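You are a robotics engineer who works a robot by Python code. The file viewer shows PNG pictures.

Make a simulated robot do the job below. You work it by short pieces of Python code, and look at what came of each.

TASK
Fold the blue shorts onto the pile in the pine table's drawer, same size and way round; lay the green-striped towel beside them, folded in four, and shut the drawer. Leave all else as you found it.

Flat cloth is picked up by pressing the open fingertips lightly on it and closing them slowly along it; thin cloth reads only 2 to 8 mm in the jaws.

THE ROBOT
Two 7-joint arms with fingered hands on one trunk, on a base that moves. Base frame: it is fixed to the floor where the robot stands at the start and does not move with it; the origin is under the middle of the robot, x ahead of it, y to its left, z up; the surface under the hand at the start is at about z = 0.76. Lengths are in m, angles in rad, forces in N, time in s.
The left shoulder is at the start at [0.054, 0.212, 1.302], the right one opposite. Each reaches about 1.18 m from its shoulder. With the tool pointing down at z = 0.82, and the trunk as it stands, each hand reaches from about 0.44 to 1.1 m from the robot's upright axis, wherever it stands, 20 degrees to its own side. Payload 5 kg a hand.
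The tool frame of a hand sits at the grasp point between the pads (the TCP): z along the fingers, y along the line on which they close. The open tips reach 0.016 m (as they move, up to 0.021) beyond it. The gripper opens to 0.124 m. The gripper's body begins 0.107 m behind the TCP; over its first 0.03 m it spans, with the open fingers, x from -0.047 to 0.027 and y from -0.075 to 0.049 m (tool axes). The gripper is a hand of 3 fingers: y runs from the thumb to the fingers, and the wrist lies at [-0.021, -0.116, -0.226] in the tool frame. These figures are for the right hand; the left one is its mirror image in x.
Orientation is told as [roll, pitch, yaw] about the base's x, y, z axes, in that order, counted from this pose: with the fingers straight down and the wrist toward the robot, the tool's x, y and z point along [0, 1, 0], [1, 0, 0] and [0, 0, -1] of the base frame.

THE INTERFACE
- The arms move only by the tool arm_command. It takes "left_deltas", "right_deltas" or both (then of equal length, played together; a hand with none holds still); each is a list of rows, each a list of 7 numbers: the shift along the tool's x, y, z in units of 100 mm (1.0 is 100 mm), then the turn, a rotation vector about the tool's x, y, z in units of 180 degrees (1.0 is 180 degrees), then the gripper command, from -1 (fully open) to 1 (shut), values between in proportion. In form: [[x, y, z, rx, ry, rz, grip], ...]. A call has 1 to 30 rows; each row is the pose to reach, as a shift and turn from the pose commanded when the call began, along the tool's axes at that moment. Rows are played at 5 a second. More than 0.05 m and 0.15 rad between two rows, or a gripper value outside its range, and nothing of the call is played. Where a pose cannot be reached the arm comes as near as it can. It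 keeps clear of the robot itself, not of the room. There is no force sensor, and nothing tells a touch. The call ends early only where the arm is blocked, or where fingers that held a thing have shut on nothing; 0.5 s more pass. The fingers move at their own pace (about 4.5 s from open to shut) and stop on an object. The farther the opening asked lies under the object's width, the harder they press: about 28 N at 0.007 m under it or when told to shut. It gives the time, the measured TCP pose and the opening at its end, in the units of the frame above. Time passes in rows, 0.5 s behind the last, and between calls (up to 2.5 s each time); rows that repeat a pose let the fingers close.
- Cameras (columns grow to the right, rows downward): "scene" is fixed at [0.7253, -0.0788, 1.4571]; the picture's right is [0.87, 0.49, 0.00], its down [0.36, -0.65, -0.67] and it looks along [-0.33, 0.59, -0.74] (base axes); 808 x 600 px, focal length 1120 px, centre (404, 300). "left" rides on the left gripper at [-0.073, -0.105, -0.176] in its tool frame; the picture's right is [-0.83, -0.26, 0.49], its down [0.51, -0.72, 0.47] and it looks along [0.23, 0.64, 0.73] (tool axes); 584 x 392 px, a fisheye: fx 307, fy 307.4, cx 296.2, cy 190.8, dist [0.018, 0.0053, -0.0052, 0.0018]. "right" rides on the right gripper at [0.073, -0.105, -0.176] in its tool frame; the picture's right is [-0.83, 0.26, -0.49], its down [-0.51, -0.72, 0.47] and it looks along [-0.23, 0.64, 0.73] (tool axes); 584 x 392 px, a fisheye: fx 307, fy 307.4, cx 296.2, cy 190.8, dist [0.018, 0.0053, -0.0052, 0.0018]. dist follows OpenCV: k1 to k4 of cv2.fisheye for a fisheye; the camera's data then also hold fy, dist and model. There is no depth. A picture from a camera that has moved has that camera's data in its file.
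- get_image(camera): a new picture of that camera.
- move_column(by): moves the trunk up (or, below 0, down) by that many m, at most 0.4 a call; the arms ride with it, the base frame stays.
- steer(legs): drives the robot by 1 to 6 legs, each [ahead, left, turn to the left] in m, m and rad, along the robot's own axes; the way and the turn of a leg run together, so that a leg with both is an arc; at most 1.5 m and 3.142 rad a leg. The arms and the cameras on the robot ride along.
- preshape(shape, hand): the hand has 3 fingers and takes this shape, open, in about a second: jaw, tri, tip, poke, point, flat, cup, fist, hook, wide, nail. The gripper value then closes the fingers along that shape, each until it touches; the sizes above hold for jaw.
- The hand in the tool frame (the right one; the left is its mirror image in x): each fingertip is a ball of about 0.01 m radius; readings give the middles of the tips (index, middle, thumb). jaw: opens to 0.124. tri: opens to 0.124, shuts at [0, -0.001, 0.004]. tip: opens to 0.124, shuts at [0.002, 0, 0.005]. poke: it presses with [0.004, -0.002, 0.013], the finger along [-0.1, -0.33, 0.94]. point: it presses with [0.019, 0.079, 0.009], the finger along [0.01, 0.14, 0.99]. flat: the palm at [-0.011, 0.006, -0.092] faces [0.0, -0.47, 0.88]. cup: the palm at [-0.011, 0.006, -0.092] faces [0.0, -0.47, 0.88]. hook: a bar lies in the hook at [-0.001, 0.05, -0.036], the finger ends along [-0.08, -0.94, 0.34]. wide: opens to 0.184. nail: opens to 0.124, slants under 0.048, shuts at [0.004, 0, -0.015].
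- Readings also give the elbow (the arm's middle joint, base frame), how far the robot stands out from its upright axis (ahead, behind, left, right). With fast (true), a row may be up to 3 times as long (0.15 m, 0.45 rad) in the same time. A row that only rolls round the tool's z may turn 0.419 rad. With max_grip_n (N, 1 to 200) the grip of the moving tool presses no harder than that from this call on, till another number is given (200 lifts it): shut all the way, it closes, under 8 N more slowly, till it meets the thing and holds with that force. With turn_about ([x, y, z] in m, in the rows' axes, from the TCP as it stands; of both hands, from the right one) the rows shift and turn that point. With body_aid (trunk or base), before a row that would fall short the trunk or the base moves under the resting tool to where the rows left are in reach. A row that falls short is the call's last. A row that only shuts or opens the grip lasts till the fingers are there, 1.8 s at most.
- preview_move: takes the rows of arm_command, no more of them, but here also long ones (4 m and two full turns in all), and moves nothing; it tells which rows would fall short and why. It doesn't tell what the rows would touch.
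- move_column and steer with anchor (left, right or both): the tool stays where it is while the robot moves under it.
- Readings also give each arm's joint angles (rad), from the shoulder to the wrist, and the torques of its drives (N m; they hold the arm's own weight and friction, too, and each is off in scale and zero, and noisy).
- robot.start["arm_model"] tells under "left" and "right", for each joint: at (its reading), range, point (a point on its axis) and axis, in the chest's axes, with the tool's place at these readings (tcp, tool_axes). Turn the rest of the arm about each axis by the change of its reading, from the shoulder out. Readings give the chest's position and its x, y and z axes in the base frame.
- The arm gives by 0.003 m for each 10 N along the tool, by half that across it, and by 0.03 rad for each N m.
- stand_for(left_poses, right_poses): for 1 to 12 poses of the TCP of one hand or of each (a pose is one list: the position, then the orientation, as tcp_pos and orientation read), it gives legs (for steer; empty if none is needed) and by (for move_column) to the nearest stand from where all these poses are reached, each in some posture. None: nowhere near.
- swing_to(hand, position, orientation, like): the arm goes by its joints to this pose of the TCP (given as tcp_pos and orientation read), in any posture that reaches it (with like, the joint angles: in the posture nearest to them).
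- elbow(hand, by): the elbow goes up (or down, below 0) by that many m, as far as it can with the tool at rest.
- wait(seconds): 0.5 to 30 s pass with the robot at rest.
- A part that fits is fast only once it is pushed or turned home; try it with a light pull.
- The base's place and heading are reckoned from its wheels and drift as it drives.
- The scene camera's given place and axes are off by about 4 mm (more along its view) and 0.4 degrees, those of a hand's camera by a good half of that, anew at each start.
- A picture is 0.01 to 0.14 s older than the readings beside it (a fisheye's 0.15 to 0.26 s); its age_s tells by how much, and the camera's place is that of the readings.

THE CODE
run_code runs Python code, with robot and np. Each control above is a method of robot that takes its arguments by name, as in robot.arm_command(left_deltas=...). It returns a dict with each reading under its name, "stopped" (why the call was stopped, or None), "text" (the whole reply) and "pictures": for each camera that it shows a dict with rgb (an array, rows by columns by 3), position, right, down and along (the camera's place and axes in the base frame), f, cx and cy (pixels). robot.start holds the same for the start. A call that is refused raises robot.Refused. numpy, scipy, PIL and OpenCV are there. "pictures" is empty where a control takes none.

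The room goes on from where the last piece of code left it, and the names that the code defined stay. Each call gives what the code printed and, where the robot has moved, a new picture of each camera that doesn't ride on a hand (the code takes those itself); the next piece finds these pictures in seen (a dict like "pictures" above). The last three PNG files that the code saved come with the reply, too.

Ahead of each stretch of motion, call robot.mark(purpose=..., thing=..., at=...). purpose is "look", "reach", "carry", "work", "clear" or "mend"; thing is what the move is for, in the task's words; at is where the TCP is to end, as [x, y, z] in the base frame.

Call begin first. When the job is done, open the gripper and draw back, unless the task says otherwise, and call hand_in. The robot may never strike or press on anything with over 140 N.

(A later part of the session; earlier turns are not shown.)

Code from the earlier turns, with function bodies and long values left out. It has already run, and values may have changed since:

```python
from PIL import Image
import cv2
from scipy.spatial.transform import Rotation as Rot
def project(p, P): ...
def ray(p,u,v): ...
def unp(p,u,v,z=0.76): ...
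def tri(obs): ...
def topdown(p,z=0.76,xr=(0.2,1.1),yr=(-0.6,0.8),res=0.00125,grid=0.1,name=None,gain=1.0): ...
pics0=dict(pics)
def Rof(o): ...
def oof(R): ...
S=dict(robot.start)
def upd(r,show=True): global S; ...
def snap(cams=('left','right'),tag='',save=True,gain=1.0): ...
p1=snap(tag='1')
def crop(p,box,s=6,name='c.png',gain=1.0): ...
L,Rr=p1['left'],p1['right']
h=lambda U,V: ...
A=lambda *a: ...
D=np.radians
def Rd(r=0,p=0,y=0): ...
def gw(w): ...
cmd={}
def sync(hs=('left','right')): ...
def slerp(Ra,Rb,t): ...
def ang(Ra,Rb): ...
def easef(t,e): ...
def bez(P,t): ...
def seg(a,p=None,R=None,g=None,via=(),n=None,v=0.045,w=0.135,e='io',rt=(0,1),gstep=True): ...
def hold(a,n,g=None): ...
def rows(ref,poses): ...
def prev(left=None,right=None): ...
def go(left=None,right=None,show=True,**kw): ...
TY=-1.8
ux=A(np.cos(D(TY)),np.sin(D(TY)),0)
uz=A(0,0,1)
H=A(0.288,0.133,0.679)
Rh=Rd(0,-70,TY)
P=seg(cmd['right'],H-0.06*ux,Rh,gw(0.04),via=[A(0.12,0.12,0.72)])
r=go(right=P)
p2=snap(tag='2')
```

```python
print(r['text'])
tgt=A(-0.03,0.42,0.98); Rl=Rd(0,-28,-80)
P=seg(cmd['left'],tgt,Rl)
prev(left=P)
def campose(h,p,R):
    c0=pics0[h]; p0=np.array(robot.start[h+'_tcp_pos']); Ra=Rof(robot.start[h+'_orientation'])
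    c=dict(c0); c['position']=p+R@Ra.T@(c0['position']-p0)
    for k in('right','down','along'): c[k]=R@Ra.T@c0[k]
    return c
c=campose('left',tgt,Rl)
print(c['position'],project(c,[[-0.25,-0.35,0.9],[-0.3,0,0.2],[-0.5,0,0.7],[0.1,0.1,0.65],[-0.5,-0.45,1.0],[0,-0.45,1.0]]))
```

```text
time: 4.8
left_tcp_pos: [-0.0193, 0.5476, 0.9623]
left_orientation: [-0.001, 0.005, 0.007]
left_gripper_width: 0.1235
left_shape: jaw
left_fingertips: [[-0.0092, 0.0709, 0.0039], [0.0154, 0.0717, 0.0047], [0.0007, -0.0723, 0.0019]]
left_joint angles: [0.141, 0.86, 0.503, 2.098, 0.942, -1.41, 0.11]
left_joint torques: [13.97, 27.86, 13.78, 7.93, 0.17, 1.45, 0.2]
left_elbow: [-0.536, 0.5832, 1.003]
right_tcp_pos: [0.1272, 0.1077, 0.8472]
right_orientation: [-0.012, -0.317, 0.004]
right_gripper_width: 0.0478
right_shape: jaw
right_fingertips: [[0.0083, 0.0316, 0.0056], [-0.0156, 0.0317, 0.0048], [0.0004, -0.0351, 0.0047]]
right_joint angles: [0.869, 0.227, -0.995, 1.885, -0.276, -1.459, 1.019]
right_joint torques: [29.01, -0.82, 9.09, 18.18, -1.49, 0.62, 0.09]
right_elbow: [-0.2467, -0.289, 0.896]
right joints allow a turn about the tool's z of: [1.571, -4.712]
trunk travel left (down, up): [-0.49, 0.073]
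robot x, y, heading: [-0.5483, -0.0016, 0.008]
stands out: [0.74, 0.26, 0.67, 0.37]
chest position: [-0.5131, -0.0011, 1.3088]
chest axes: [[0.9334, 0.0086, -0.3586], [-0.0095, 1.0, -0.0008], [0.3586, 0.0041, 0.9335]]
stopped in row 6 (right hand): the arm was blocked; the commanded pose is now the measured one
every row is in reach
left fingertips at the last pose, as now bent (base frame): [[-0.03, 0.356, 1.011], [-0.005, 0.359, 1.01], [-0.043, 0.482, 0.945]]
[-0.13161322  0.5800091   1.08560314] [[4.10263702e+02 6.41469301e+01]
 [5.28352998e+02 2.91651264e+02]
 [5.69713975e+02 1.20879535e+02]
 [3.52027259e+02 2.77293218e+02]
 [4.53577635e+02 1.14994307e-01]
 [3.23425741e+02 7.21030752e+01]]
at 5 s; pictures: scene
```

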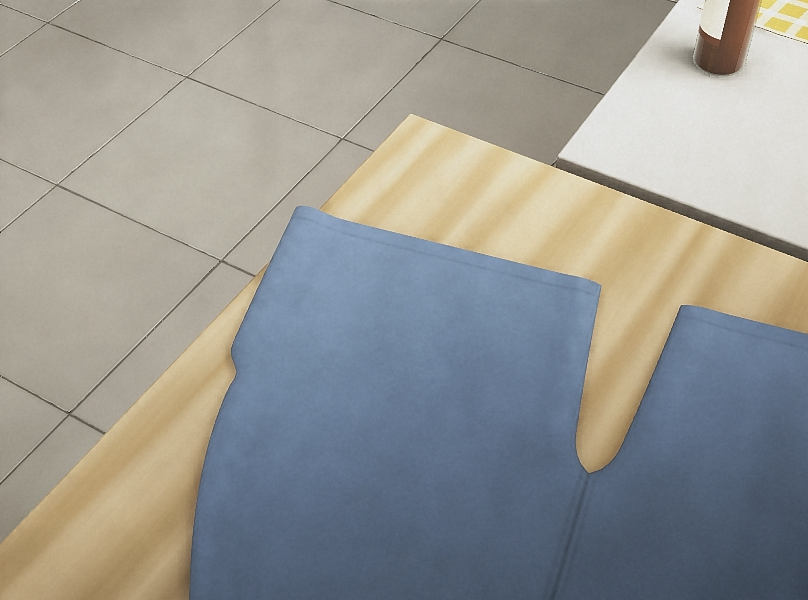

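```python
tgt=A(-0.03,0.44,0.99); Rl=Rd(0,-32,-85)
robot.mark(purpose='look',thing="what blocked the right arm, beside the pine table",at=list(tgt))
r=go(left=seg(cmd['left'],tgt,Rl))
p3=snap(['left'],tag='3')
```

```text
t 9.2 stopped: None
  left [-0.032, 0.4409, 0.9909] [0.002, -0.56, -1.482] w 0.1235 elb [-0.4441, 0.5699, 0.9888]
  right [0.127, 0.1079, 0.8473] [-0.011, -0.317, 0.004] w 0.0384 elb [-0.2471, -0.2888, 0.8969]
  base [-0.5483, -0.0016, 0.01] chest [-0.5132, -0.0012, 1.309] trunk [-0.49, 0.073] out [0.74, 0.26, 0.74, 0.37]
at 9 s; pictures: scene, left3.png
```

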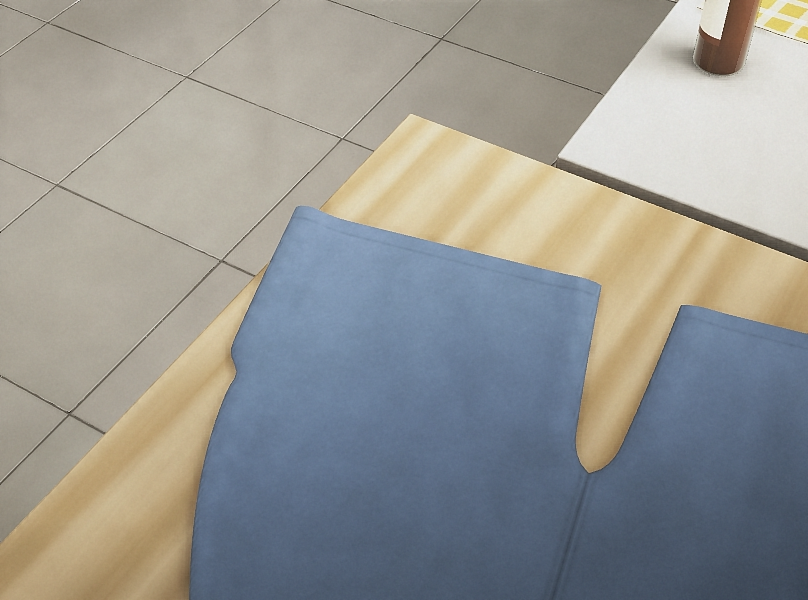

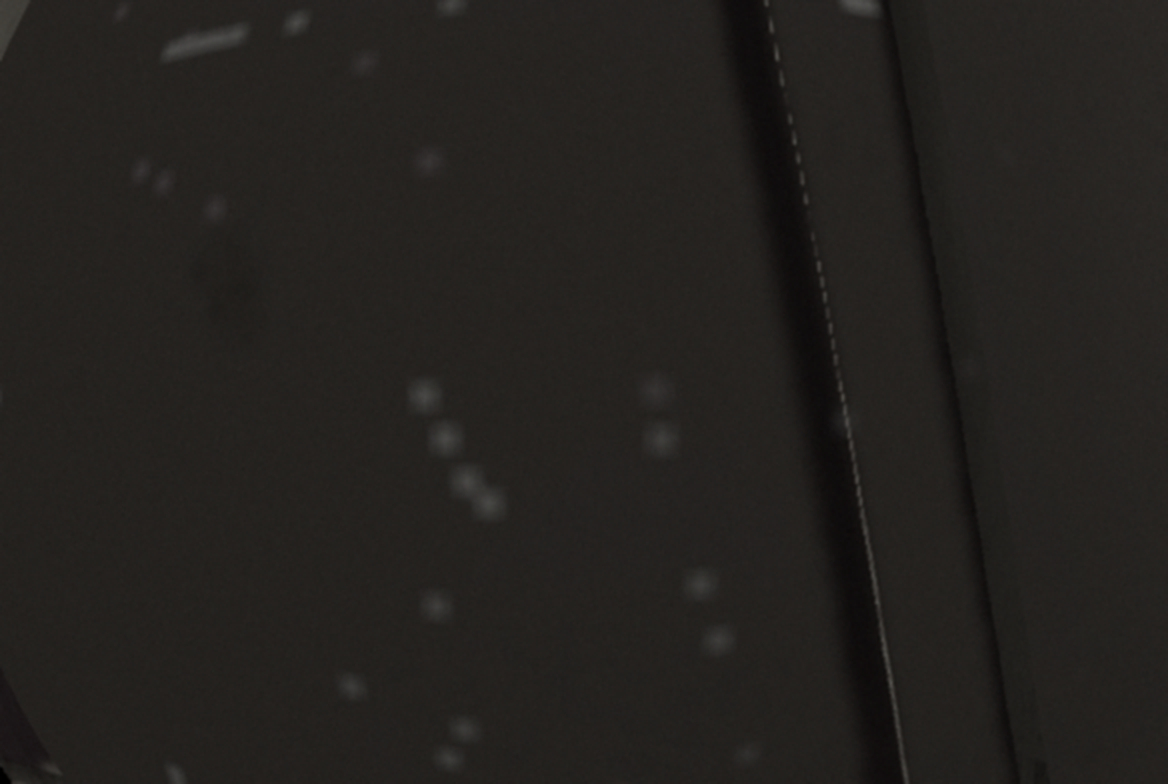

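```python
AM=robot.start['arm_model']
def fk(h,q=None,chest=None):
    m=AM[h]; q=np.array(S[h+'_joint angles'] if q is None else q)
    Cp,Ca=(np.array(S['chest position']),np.array(S['chest axes']).T) if chest is None else chest
    R=np.eye(3); t=np.zeros(3); pts=[]
    for i in range(7):
        p=np.array(m['point'][i]); a=np.array(m['axis'][i]); a=a/np.linalg.norm(a)
        pts.append(Cp+Ca@(R@p+t))
        Ri=Rot.from_rotvec(a*(q[i]-m['at'][i])).as_matrix()
        t=R@(p-Ri@p)+t; R=R@Ri
    return np.array(pts),Cp+Ca@(R@np.array(m['tcp'])+t),Ca@R@np.array(m['tool_axes']).T
np.set_printoptions(precision=3,suppress=True)
for h_ in('left','right'):
    pts,tcp,Rt=fk(h_); print(h_,S[h_+'_joint angles'],'\n',pts,tcp,oof(Rt))
print(p3['left']['position'])
h2=lambda U,V:(U/2-.25,V/2-.25)
R2=p2['right'];L2=p2['left']
print('baseboard',[unp(R2,*h2(*a),0) for a in[(605,670),(597,780)]],[unp(L2,*h2(*a),0) for a in[(1020,135),(1150,245)]])
crop(R2,(260,300,400,392),name='c.png',gain=1.8); crop(L2,(470,30,584,160),name='d.png',gain=1.8)
```

```text
left [0.436, 0.827, 0.305, 1.667, 2.056, -1.751, -1.255] 
 [[-0.496  0.127  1.302]
 [-0.497  0.211  1.302]
 [-0.491  0.316  1.205]
 [-0.444  0.57   0.989]
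 [-0.308  0.617  1.015]
 [-0.03   0.66   1.12 ]
 [-0.026  0.608  1.1  ]] [-0.032  0.441  0.99 ] [ 0.001 -0.559 -1.483]
right [0.867, 0.227, -0.995, 1.883, -0.276, -1.459, 1.019] 
 [[-0.493 -0.129  1.302]
 [-0.492 -0.213  1.302]
 [-0.425 -0.244  1.179]
 [-0.248 -0.289  0.897]
 [-0.17  -0.167  0.918]
 [-0.054  0.088  1.024]
 [-0.009  0.088  0.993]] [0.127 0.108 0.846] [-0.013 -0.316  0.005]
[-0.121  0.616  1.084]
baseboard [array([ 0.659, -0.434,  0.   ]), array([ 0.409, -0.442,  0.   ])] [array([ 0.837, -0.45 ,  0.   ]), array([ 0.383, -0.449,  0.   ])]
at 9 s; pictures: c.png, d.png
```

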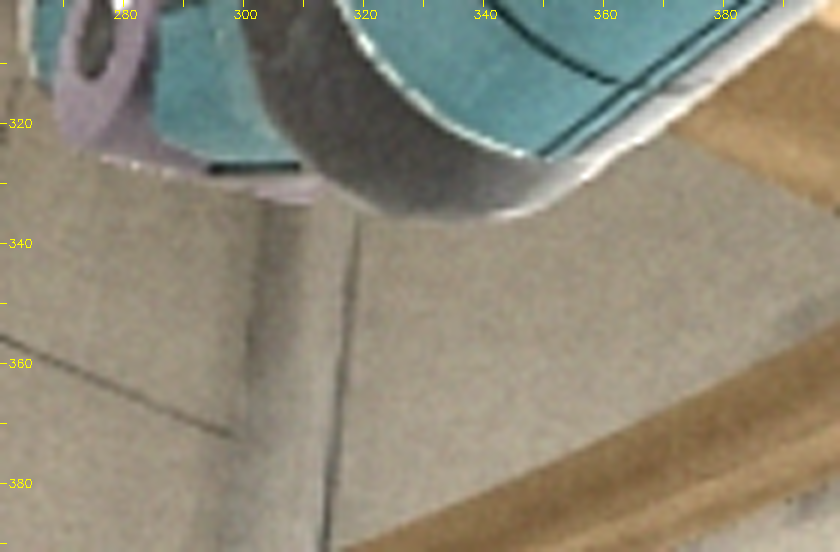

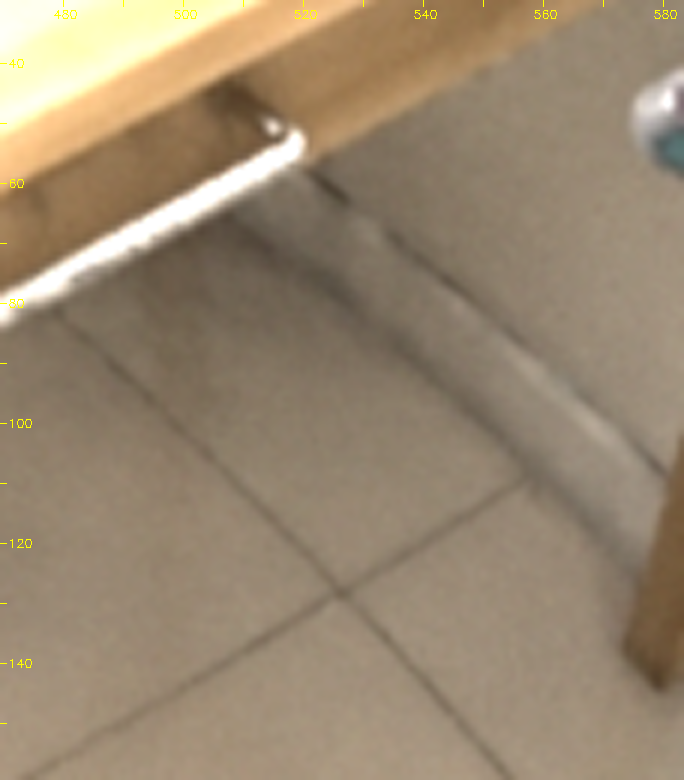

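```python
robot.mark(purpose='mend',thing="room for the right elbow at the pine table's drawer",at=[0.127,0.39,0.847])
r=upd(robot.steer(legs=[[0,0.28,0]])); sync()
tgt=A(0.0,0.70,0.99); Rl=Rd(0,-20,-52)
c=campose('left',tgt,Rl)
print(c['position'],project(c,[[-0.25,-0.43,0.9],[-0.3,0.28,0.2],[-0.45,0.28,0.7],[0.1,0.1,0.65],[0,-0.45,1.0],[0.1,0.5,0.65]]))
robot.mark(purpose='look',thing="wall beside the pine table's drawer",at=list(tgt))
r=go(left=seg(cmd['left'],tgt,Rl))
p4=snap(['left'],tag='4')
```

```text
t 12.4 stopped: None
  left [-0.034, 0.7146, 0.9917] [0.002, -0.558, -1.485] w 0.1235 elb [-0.445, 0.846, 0.9891]
  right [0.1245, 0.3808, 0.8477] [-0.01, -0.316, 0.0] w 0.0384 elb [-0.2511, -0.0131, 0.897]
  base [-0.5513, 0.2751, 0.011] chest [-0.5167, 0.2736, 1.3091] trunk [-0.49, 0.073] out [0.74, 0.26, 0.74, 0.37]
[-0.155  0.781  1.119] [[516.82  -27.576]
 [587.29  283.018]
 [675.402 137.226]
 [440.065 137.128]
 [441.448 -33.075]
 [404.927 266.306]]
t 14.6 stopped: None
  left [0.0012, 0.701, 0.9895] [-0.002, -0.349, -0.906] w 0.1235 elb [-0.503, 0.8469, 0.9849]
  right [0.1246, 0.3819, 0.8478] [-0.01, -0.316, 0.0] w 0.0384 elb [-0.2511, -0.0131, 0.897]
  base [-0.5513, 0.2755, 0.011] chest [-0.5165, 0.2753, 1.3093] trunk [-0.49, 0.073] out [0.74, 0.26, 0.7, 0.37]
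at 15 s; pictures: scene, left4.png
```

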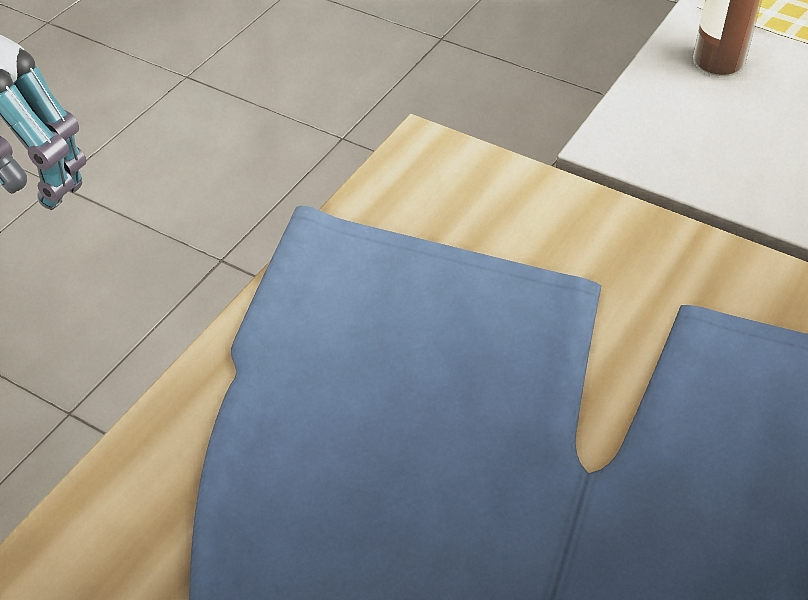

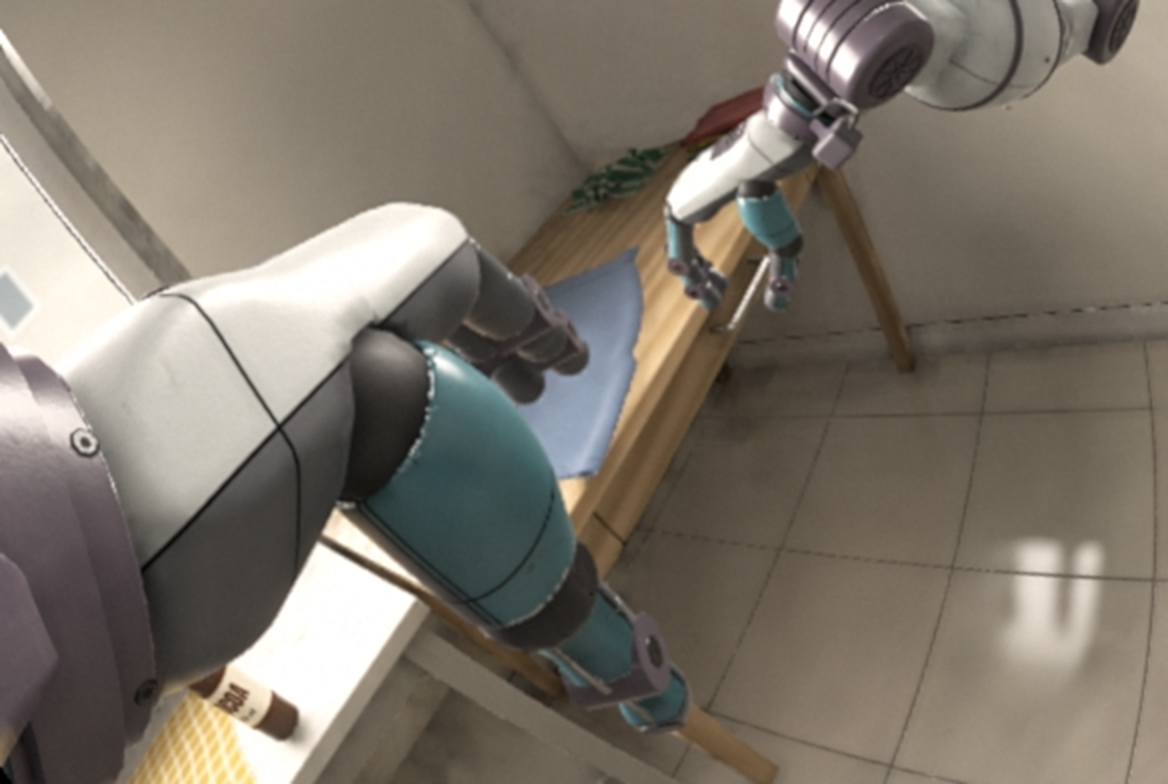

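```python
L4=p4['left']
print('baseboard',[unp(L4,*h2(*a),0) for a in[(848,362),(988,350),(1145,340)]])
print('edge of view',[unp(L4,583,v,0) for v in(170,220,270,320,390)])
Rh=Rd(0,-70,TY)
robot.mark(purpose='reach',thing="pine table's drawer",at=list(H+0.008*ux))
P=seg(cmd['right'],H-0.06*ux,Rh,gw(0.04),via=[A(0.13,0.2,0.71)])
Pf=P+seg(P[-1],H+0.008*ux); Pf+=seg(Pf[-1],H-0.42*ux)
pv=prev(right=Pf)
if 'every row' in pv['text']:
    r=go(right=P)
    print(S['right_fingertips'])
    p5=snap(tag='5')
```

```text
baseboard [array([ 0.495, -0.446,  0.   ]), array([ 0.091, -0.435,  0.   ]), array([-0.318, -0.413,  0.   ])]
edge of view [array([-0.372, -0.404,  0.   ]), array([-0.331, -0.114,  0.   ]), array([-0.314,  0.117,  0.   ]), array([-0.315,  0.312,  0.   ]), array([-0.339,  0.548,  0.   ])]
every row is in reach
right fingertips at the last pose, as now bent (base frame): [[-0.117, 0.154, 0.706], [-0.117, 0.131, 0.706], [-0.139, 0.147, 0.649]]
t 17.0 stopped: None
  left [0.0012, 0.701, 0.9894] [-0.002, -0.349, -0.906] w 0.1235 elb [-0.503, 0.8469, 0.9861]
  right [0.2277, 0.1359, 0.6794] [0.002, -1.223, -0.03] w 0.0382 elb [-0.31, -0.1091, 0.8951]
  base [-0.5513, 0.2755, 0.011] chest [-0.5165, 0.2753, 1.3093] trunk [-0.49, 0.073] out [0.81, 0.26, 0.7, 0.48]
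[[0.0075, 0.0302, 0.005], [-0.0151, 0.0297, 0.0045], [0.0001, -0.0306, 0.004]]
at 17 s; pictures: scene, left5.png, right5.png
```

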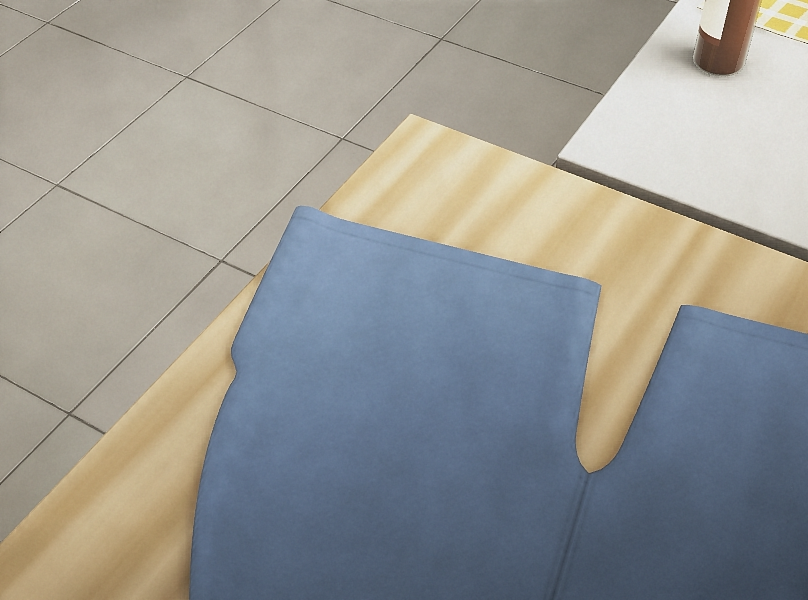

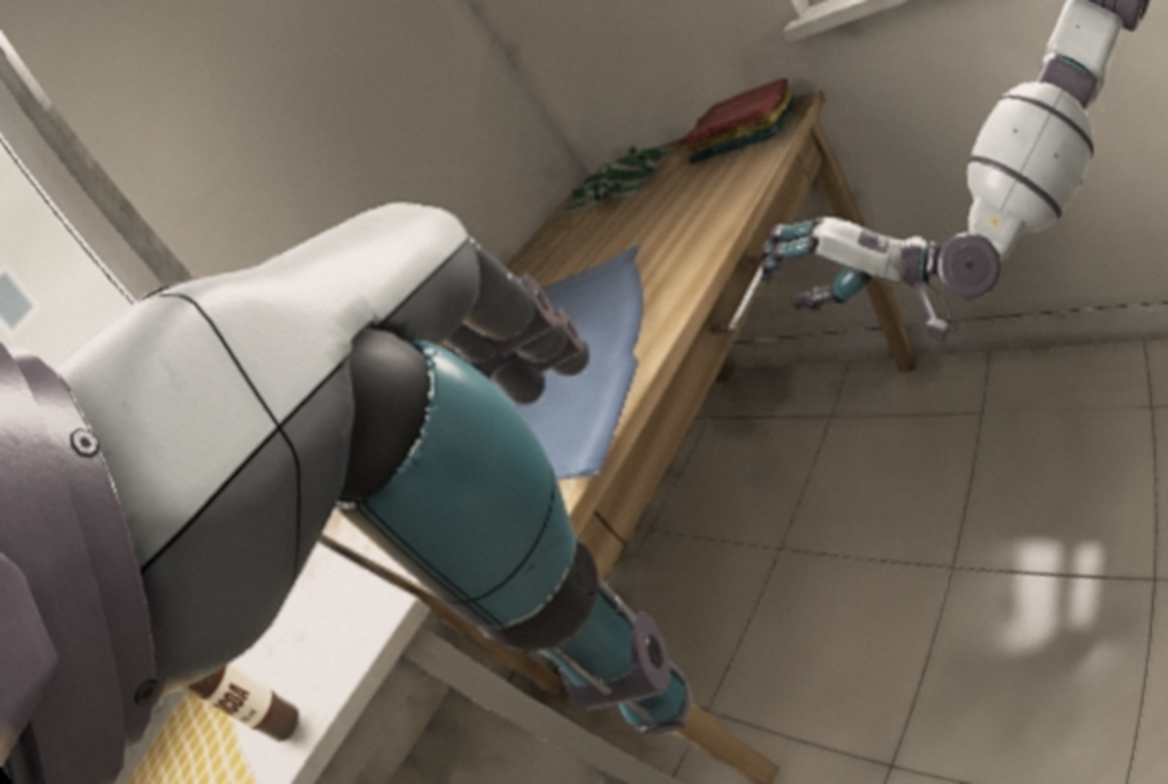

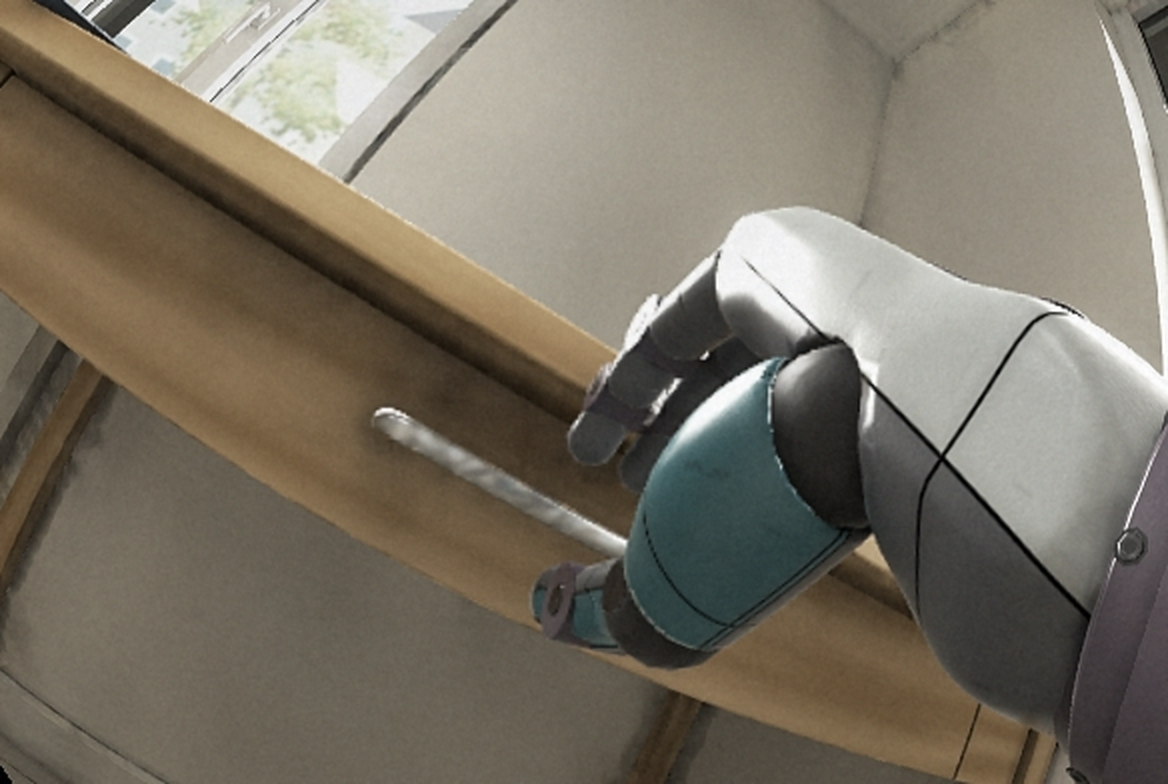

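```python
L5,R5=p5['left'],p5['right']
print(tri([(L5,*h2(732,326)),(R5,*h2(392,422))]))
print(tri([(R2,*h2(357,405)),(R5,*h2(392,422))]))
for a in [(392,422),(500,483),(620,548)]:
    d=ray(R5,*h2(*a)); o=R5['position']; t=((H-o)@ux)/(d@ux); print(o+t*d)
print(R5['position'])
# sill
d=ray(L5,*h2(786,40)); o=L5['position']; print('sill',o+d*(-0.40-o[1])/d[1])
d=ray(L5,*h2(900,2)); print('sill',o+d*(-0.40-o[1])/d[1])
crop(L5,(270,25,420,125),s=7,name='c.png',gain=1.5)
```

```text
(array([0.288, 0.21 , 0.681]), [0.0030782745062899104, 0.003078274506290105])
(array([0.289, 0.212, 0.679]), [0.0006415200174987093, 0.0006415200174987171])
[0.29  0.212 0.679]
[0.289 0.159 0.679]
[0.287 0.095 0.679]
[0.03  0.214 0.64 ]
sill [ 0.26  -0.4    0.888]
sill [ 0.023 -0.4    0.88 ]
at 17 s; pictures: c.png
```

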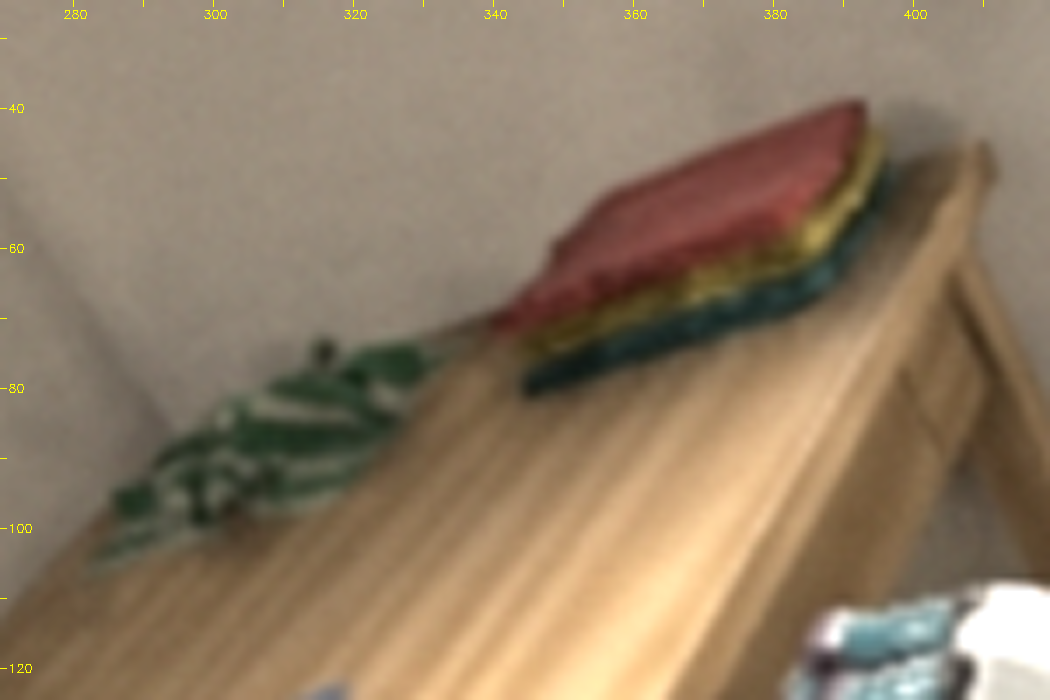

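```python
print([unp(R2,*h2(*a),0.679) for a in[(372,377),(552,493)]])
G=H+0.006*Rh[:,2]
robot.mark(purpose='reach',thing="pine table's drawer",at=list(G))
P=seg(cmd['right'],G,g=gw(0.028),v=0.02,e='o')
P+=hold(P[-1],2,1.0)
r=go(right=P)
print(S['right_fingertips'])
if not r['stopped'] and 0.003<S['right_gripper_width']<0.025:
    robot.mark(purpose='work',thing="pine table's drawer",at=list(G-0.27*ux))
    r=go(right=seg(cmd['right'],G-0.27*ux,v=0.025))
p6=snap(tag='6')
```

```text
[array([0.323, 0.216, 0.679]), array([0.313, 0.056, 0.679])]
t 19.5 stopped: None
  left [-0.0013, 0.7011, 0.991] [0.0, -0.351, -0.908] w 0.1235 elb [-0.503, 0.8471, 0.985]
  right [0.2797, 0.1348, 0.6803] [-0.007, -1.274, -0.038] w 0.009 elb [-0.2681, -0.0648, 0.9]
  base [-0.5514, 0.2755, 0.011] chest [-0.5198, 0.2752, 1.3091] trunk [-0.49, 0.073] out [0.86, 0.26, 0.7, 0.44]
[[0.0068, 0.0138, 0.0049], [-0.0161, 0.0125, 0.0026], [0.0003, -0.0115, 0.0032]]
t 21.4 stopped: stopped in row 7 (right hand): the held thing left the tool; the commanded pose is now the measured one
  left [0.0014, 0.7013, 0.989] [-0.002, -0.349, -0.906] w 0.1235 elb [-0.5031, 0.8479, 0.9849]
  right [0.1674, 0.1376, 0.6769] [-0.005, -1.218, -0.028] w 0.0 elb [-0.3489, -0.1349, 0.89]
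  base [-0.5513, 0.2755, 0.011] chest [-0.5163, 0.275, 1.3087] trunk [-0.49, 0.074] out [0.74, 0.26, 0.7, 0.51]
STOPPED stopped in row 7 (right hand): the held thing left the tool; the commanded pose is now the measured one
at 21 s; pictures: scene, left6.png, right6.png
```

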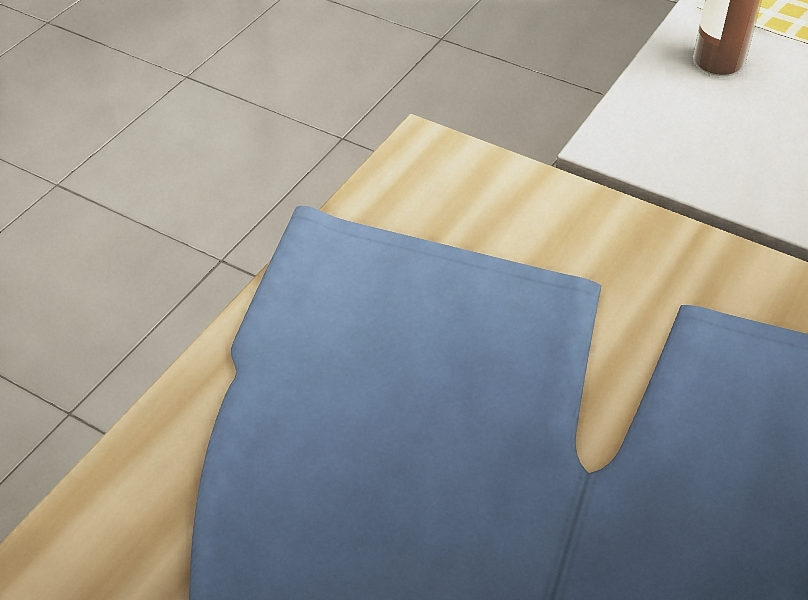

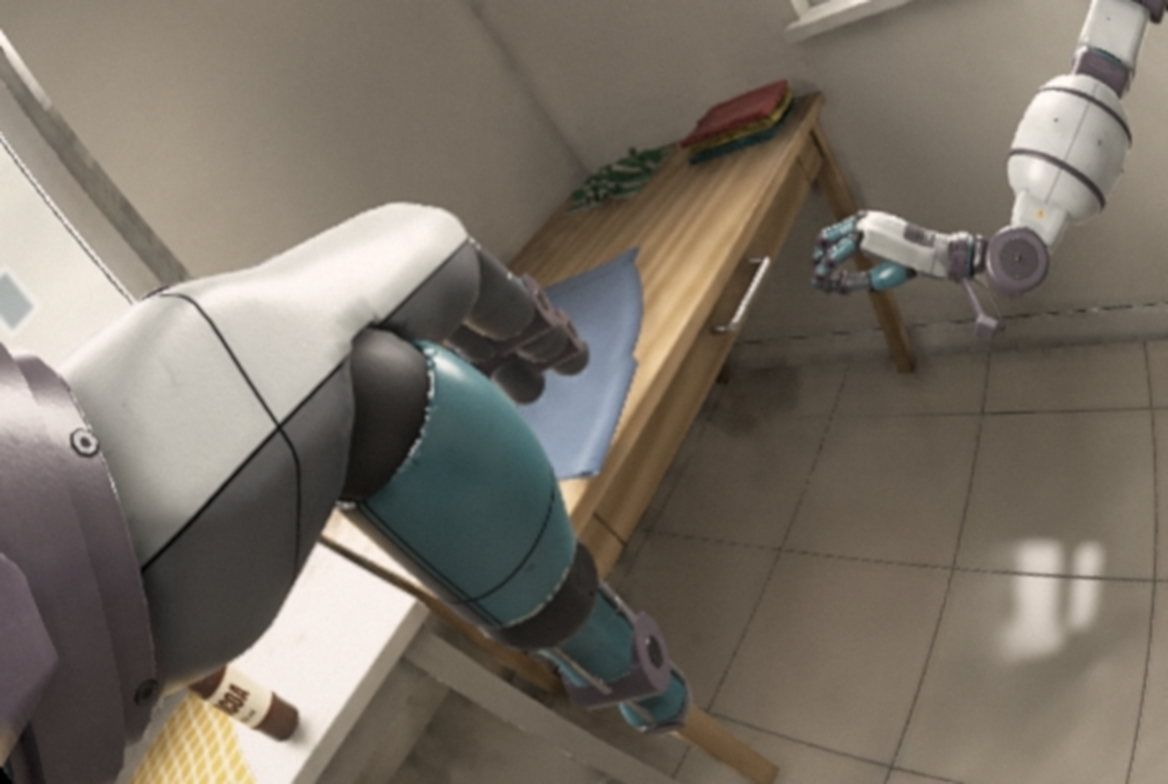

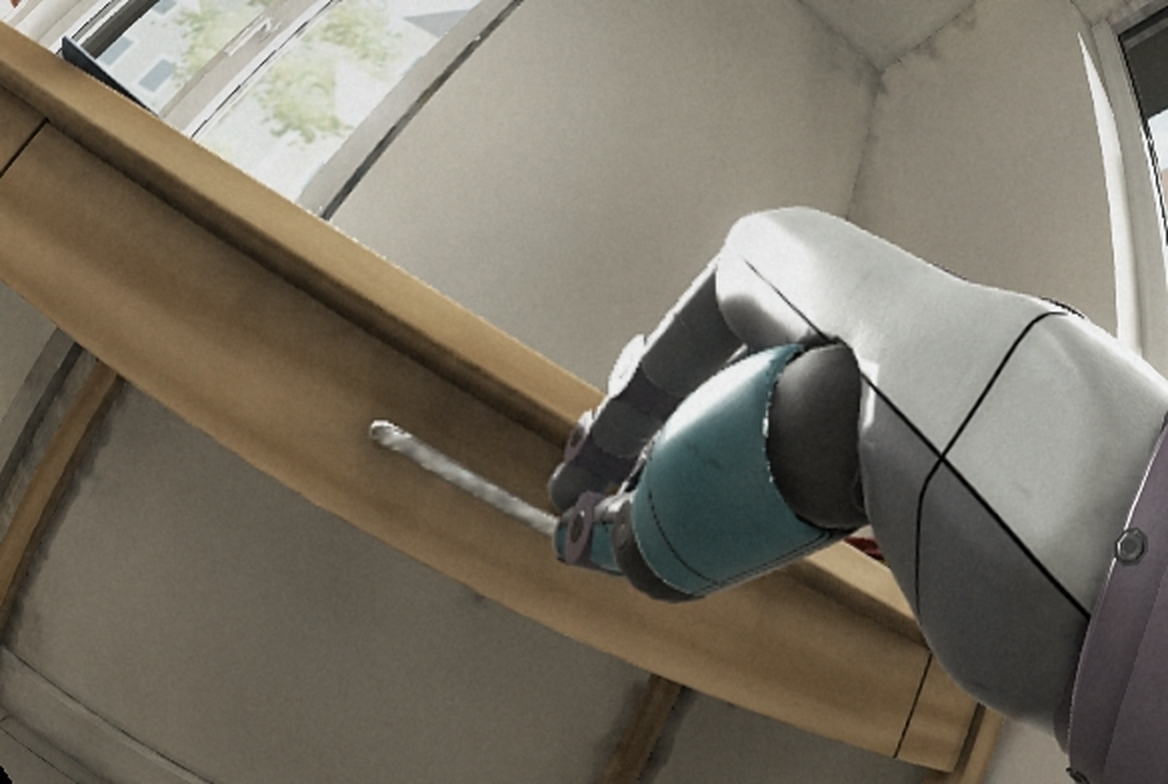

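```python
def planeview(p,O,ex,ey,xr,yr,res=0.0005,name=None,grid=0.02,gain=1.0,marks=()):
    xs=np.arange(xr[0],xr[1],res); ys=np.arange(yr[1],yr[0],-res)
    X,Y=np.meshgrid(xs,ys)
    uv=project(p,O+X[...,None]*ex+Y[...,None]*ey).astype(np.float32)
    im=np.clip(cv2.remap(p['rgb'],uv[...,0],uv[...,1],cv2.INTER_CUBIC).astype(float)*gain,0,255).astype(np.uint8); ov=im.copy()
    for x in np.arange(np.ceil(xr[0]/grid)*grid,xr[1],grid):
        c=int((x-xr[0])/res); cv2.line(ov,(c,0),(c,im.shape[0]),(255,0,0),1)
        for I in(im,ov): cv2.putText(I,'%.2f'%x,(c+1,12),0,0.35,(255,255,0),1)
    for y in np.arange(np.ceil(yr[0]/grid)*grid,yr[1],grid):
        c=int((yr[1]-y)/res); cv2.line(ov,(0,c),(im.shape[1],c),(255,0,0),1)
        for I in(im,ov): cv2.putText(I,'%.2f'%y,(1,c-2),0,0.35,(255,255,0),1)
    im=cv2.addWeighted(im,0.7,ov,0.3,0)
    for m in marks: cv2.circle(im,(int((m[0]-xr[0])/res),int((yr[1]-m[1])/res)),4,(0,255,0),1)
    if name: Image.fromarray(im).save(name)
    return im
T5=A(0.2277,0.1359,0.6794); R5h=Rof([0.002,-1.223,-0.03])
T6=np.array(S['right_tcp_pos']); R6h=Rof(S['right_orientation'])
a=planeview(L5,T5+0.008*R5h[:,0],-R5h[:,2],R5h[:,1],(-0.06,0.26),(-0.16,0.12),marks=[(-0.005,0.03),(-0.004,-0.0306)],gain=1.3)
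b=planeview(p6['left'],T6+0.008*R6h[:,0],-R6h[:,2],R6h[:,1],(-0.06,0.26),(-0.16,0.12),marks=[(-0.005,0.01),(-0.004,-0.011)],gain=1.3)
Image.fromarray(np.hstack([a,b])).save('c.png')
# table front edge, top and bottom, from the right camera
for cam,pts_ in((R5,[(350,183),(600,350),(300,228),(580,400),(300,262),(560,420),(300,498)]),):
    for a_ in pts_:
        d=ray(cam,*h2(*a_)); o=cam['position']
        print(a_,[ (o+d*((A(x0,0.133,0)-o)@ux)/(d@ux)).round(3) for x0 in(0.283,0.319)])
print(S['right_joint angles'])
for pit in(-85,-92):
    Rq=Rd(0,pit,TY); P=seg(cmd['right'],H+0.008*ux,Rq); P+=seg(P[-1],H-0.4*ux); prev(right=P)
```

```text
(350, 183) [array([0.288, 0.287, 0.761]), array([0.324, 0.297, 0.778])]
(600, 350) [array([0.283, 0.147, 0.755]), array([0.319, 0.137, 0.772])]
(300, 228) [array([0.288, 0.292, 0.73 ]), array([0.324, 0.303, 0.743])]
(580, 400) [array([0.283, 0.144, 0.729]), array([0.319, 0.135, 0.742])]
(300, 262) [array([0.288, 0.283, 0.717]), array([0.324, 0.292, 0.728])]
(560, 420) [array([0.283, 0.149, 0.716]), array([0.319, 0.139, 0.727])]
(300, 498) [array([0.286, 0.23 , 0.632]), array([0.322, 0.232, 0.631])]
[0.672, 0.496, -1.124, 1.299, -1.66, -1.159, 2.337]
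every row is in reach
right fingertips at the last pose, as now bent (base frame): [[-0.106, 0.154, 0.685], [-0.109, 0.13, 0.685], [-0.109, 0.144, 0.674]]
right hand would fall short: row 4, 5 (row 4: joint 7 at its end (1 is at the shoulder); short by 0.013 m and 0.035 rad; another posture of the arm reaches the last pose; with body_aid the robot looks for a place from which the rows are in reach)
right fingertips at the last pose, as now bent (base frame): [[-0.107, 0.154, 0.686], [-0.109, 0.13, 0.685], [-0.109, 0.144, 0.674]]
at 21 s; pictures: scene, c.png
```

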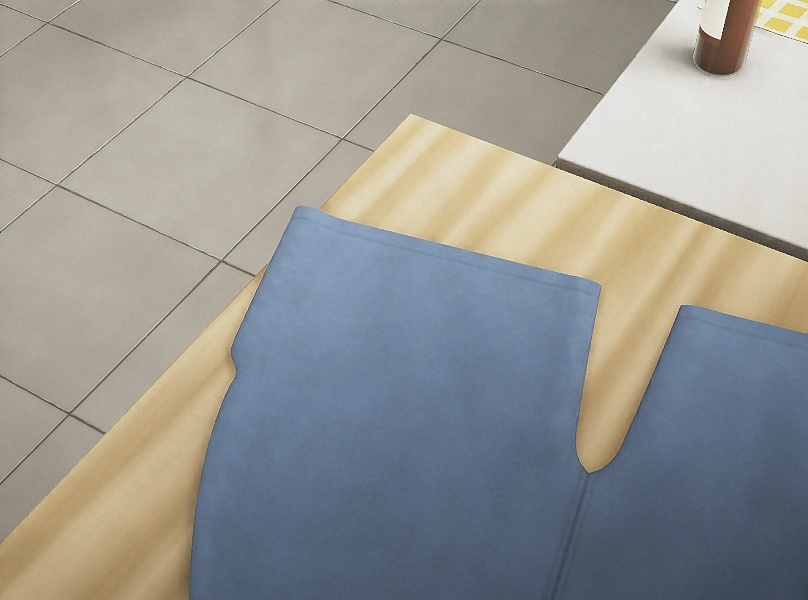

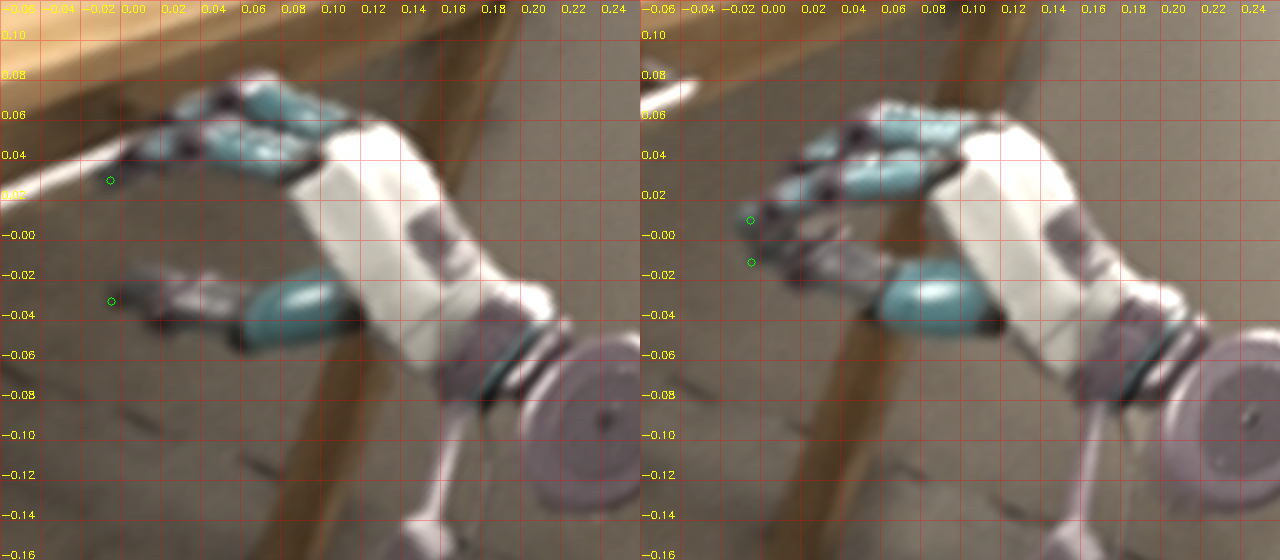

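```python
Rh=Rd(0,-85,TY)
G=H+0.010*Rh[:,2]
robot.mark(purpose='mend',thing="pine table's drawer",at=list(G))
P=seg(cmd['right'],H-0.04*ux-0.003*uz,Rh,gw(0.024),v=0.025,e='i')
P+=seg(P[-1],G-0.003*uz,v=0.015,e='o')
Pf=P+seg(P[-1],G-0.40*ux)
pv=prev(right=Pf)
if 'every row' in pv['text']:
    r=go(right=P); print(G,S['right_joint angles'])
    p7=snap(['right'],tag='7')
```

```text
every row is in reach
right fingertips at the last pose, as now bent (base frame): [[-0.096, 0.154, 0.684], [-0.099, 0.13, 0.684], [-0.099, 0.144, 0.673]]
t 24.0 stopped: None
  left [0.0012, 0.7012, 0.9895] [-0.002, -0.349, -0.906] w 0.1235 elb [-0.5021, 0.8479, 0.985]
  right [0.2948, 0.1324, 0.6749] [-0.014, -1.496, -0.017] w 0.0229 elb [-0.221, 0.04, 0.909]
  base [-0.5514, 0.2755, 0.011] chest [-0.5165, 0.2749, 1.3086] trunk [-0.49, 0.074] out [0.87, 0.26, 0.7, 0.32]
[0.298 0.133 0.678] [0.951, 0.122, -1.19, 0.4, -1.888, -1.421, 2.862]
at 24 s; pictures: scene, right7.png
```

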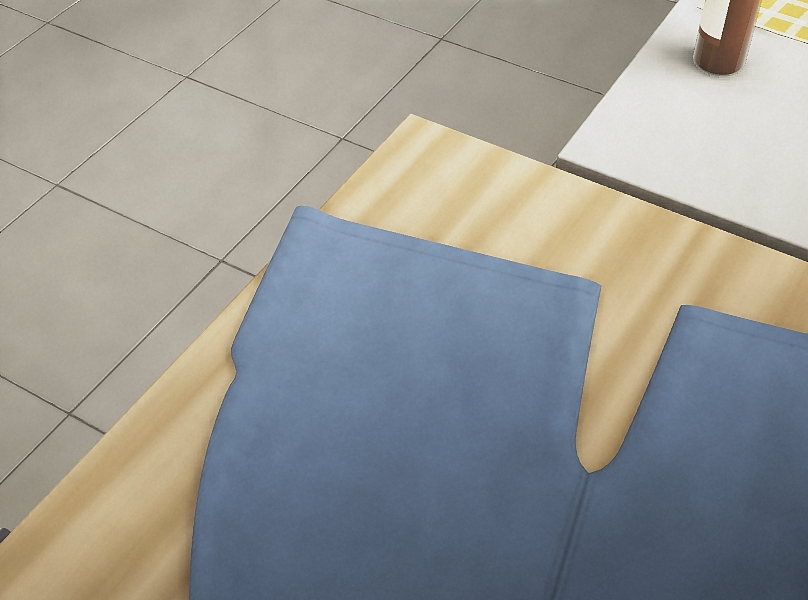

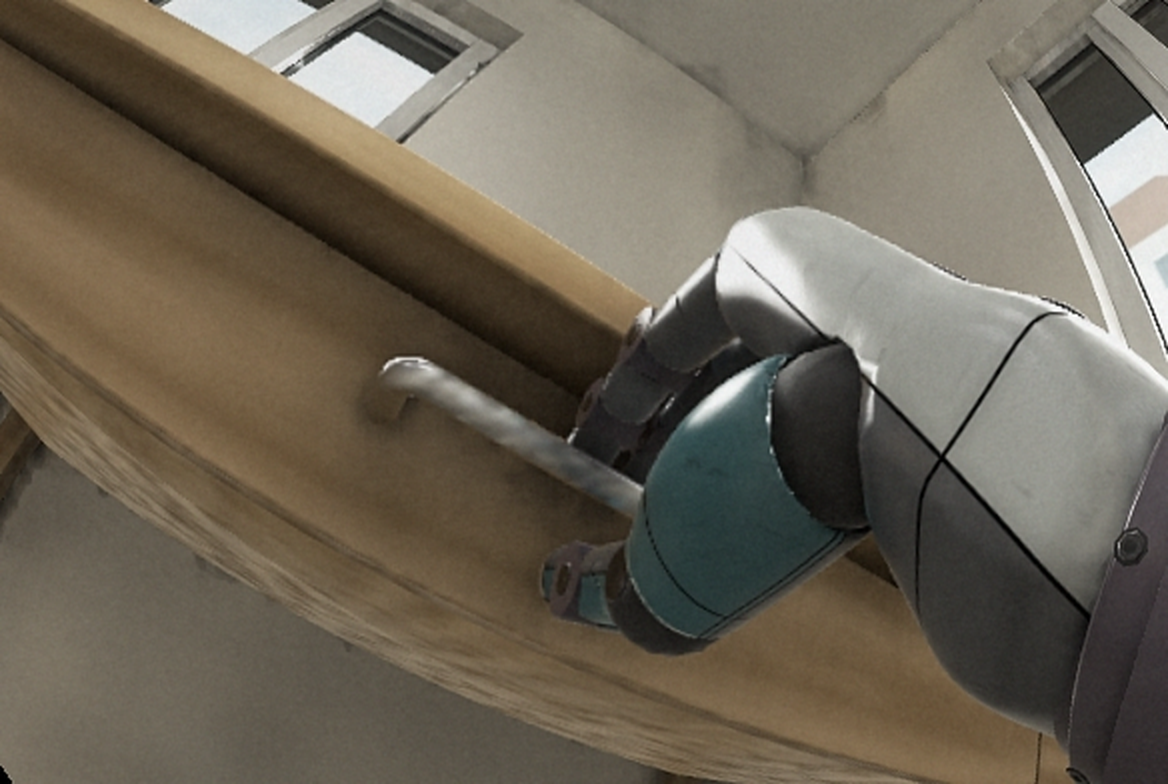

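```python
robot.mark(purpose='work',thing="pine table's drawer",at=list(G-0.27*ux))
G2=G-0.002*ux-0.001*uz
r=go(right=[(G2,Rh,1.0)]*4)
print(S['right_fingertips'])
if not r['stopped']:
    P=seg(cmd['right'],G2-0.03*ux,n=4,e='i'); P+=seg(P[-1],G2-0.27*ux,v=0.025,e='o')
    r=go(right=P)
p8=snap(tag='8')
```

```text
t 25.3 stopped: None
  left [0.0014, 0.7013, 0.989] [-0.002, -0.349, -0.906] w 0.1235 elb [-0.5029, 0.847, 0.985]
  right [0.297, 0.1329, 0.6775] [-0.017, -1.485, -0.014] w 0.0 elb [-0.2231, 0.0289, 0.9091]
  base [-0.5512, 0.2755, 0.011] chest [-0.5163, 0.275, 1.3088] trunk [-0.49, 0.074] out [0.87, 0.26, 0.7, 0.34]
[[0.0096, 0.0075, 0.0051], [-0.0152, 0.0035, 0.0031], [-0.0001, -0.0078, 0.0033]]
t 29.6 stopped: None
  left [0.0017, 0.7019, 0.9889] [-0.003, -0.349, -0.906] w 0.1235 elb [-0.5032, 0.8479, 0.985]
  right [0.031, 0.1433, 0.6785] [0.002, -1.484, -0.035] w 0.0 elb [-0.407, -0.1362, 0.8739]
  base [-0.5513, 0.2755, 0.011] chest [-0.5157, 0.2759, 1.3087] trunk [-0.49, 0.074] out [0.63, 0.26, 0.7, 0.51]
at 30 s; pictures: scene, left8.png, right8.png
```

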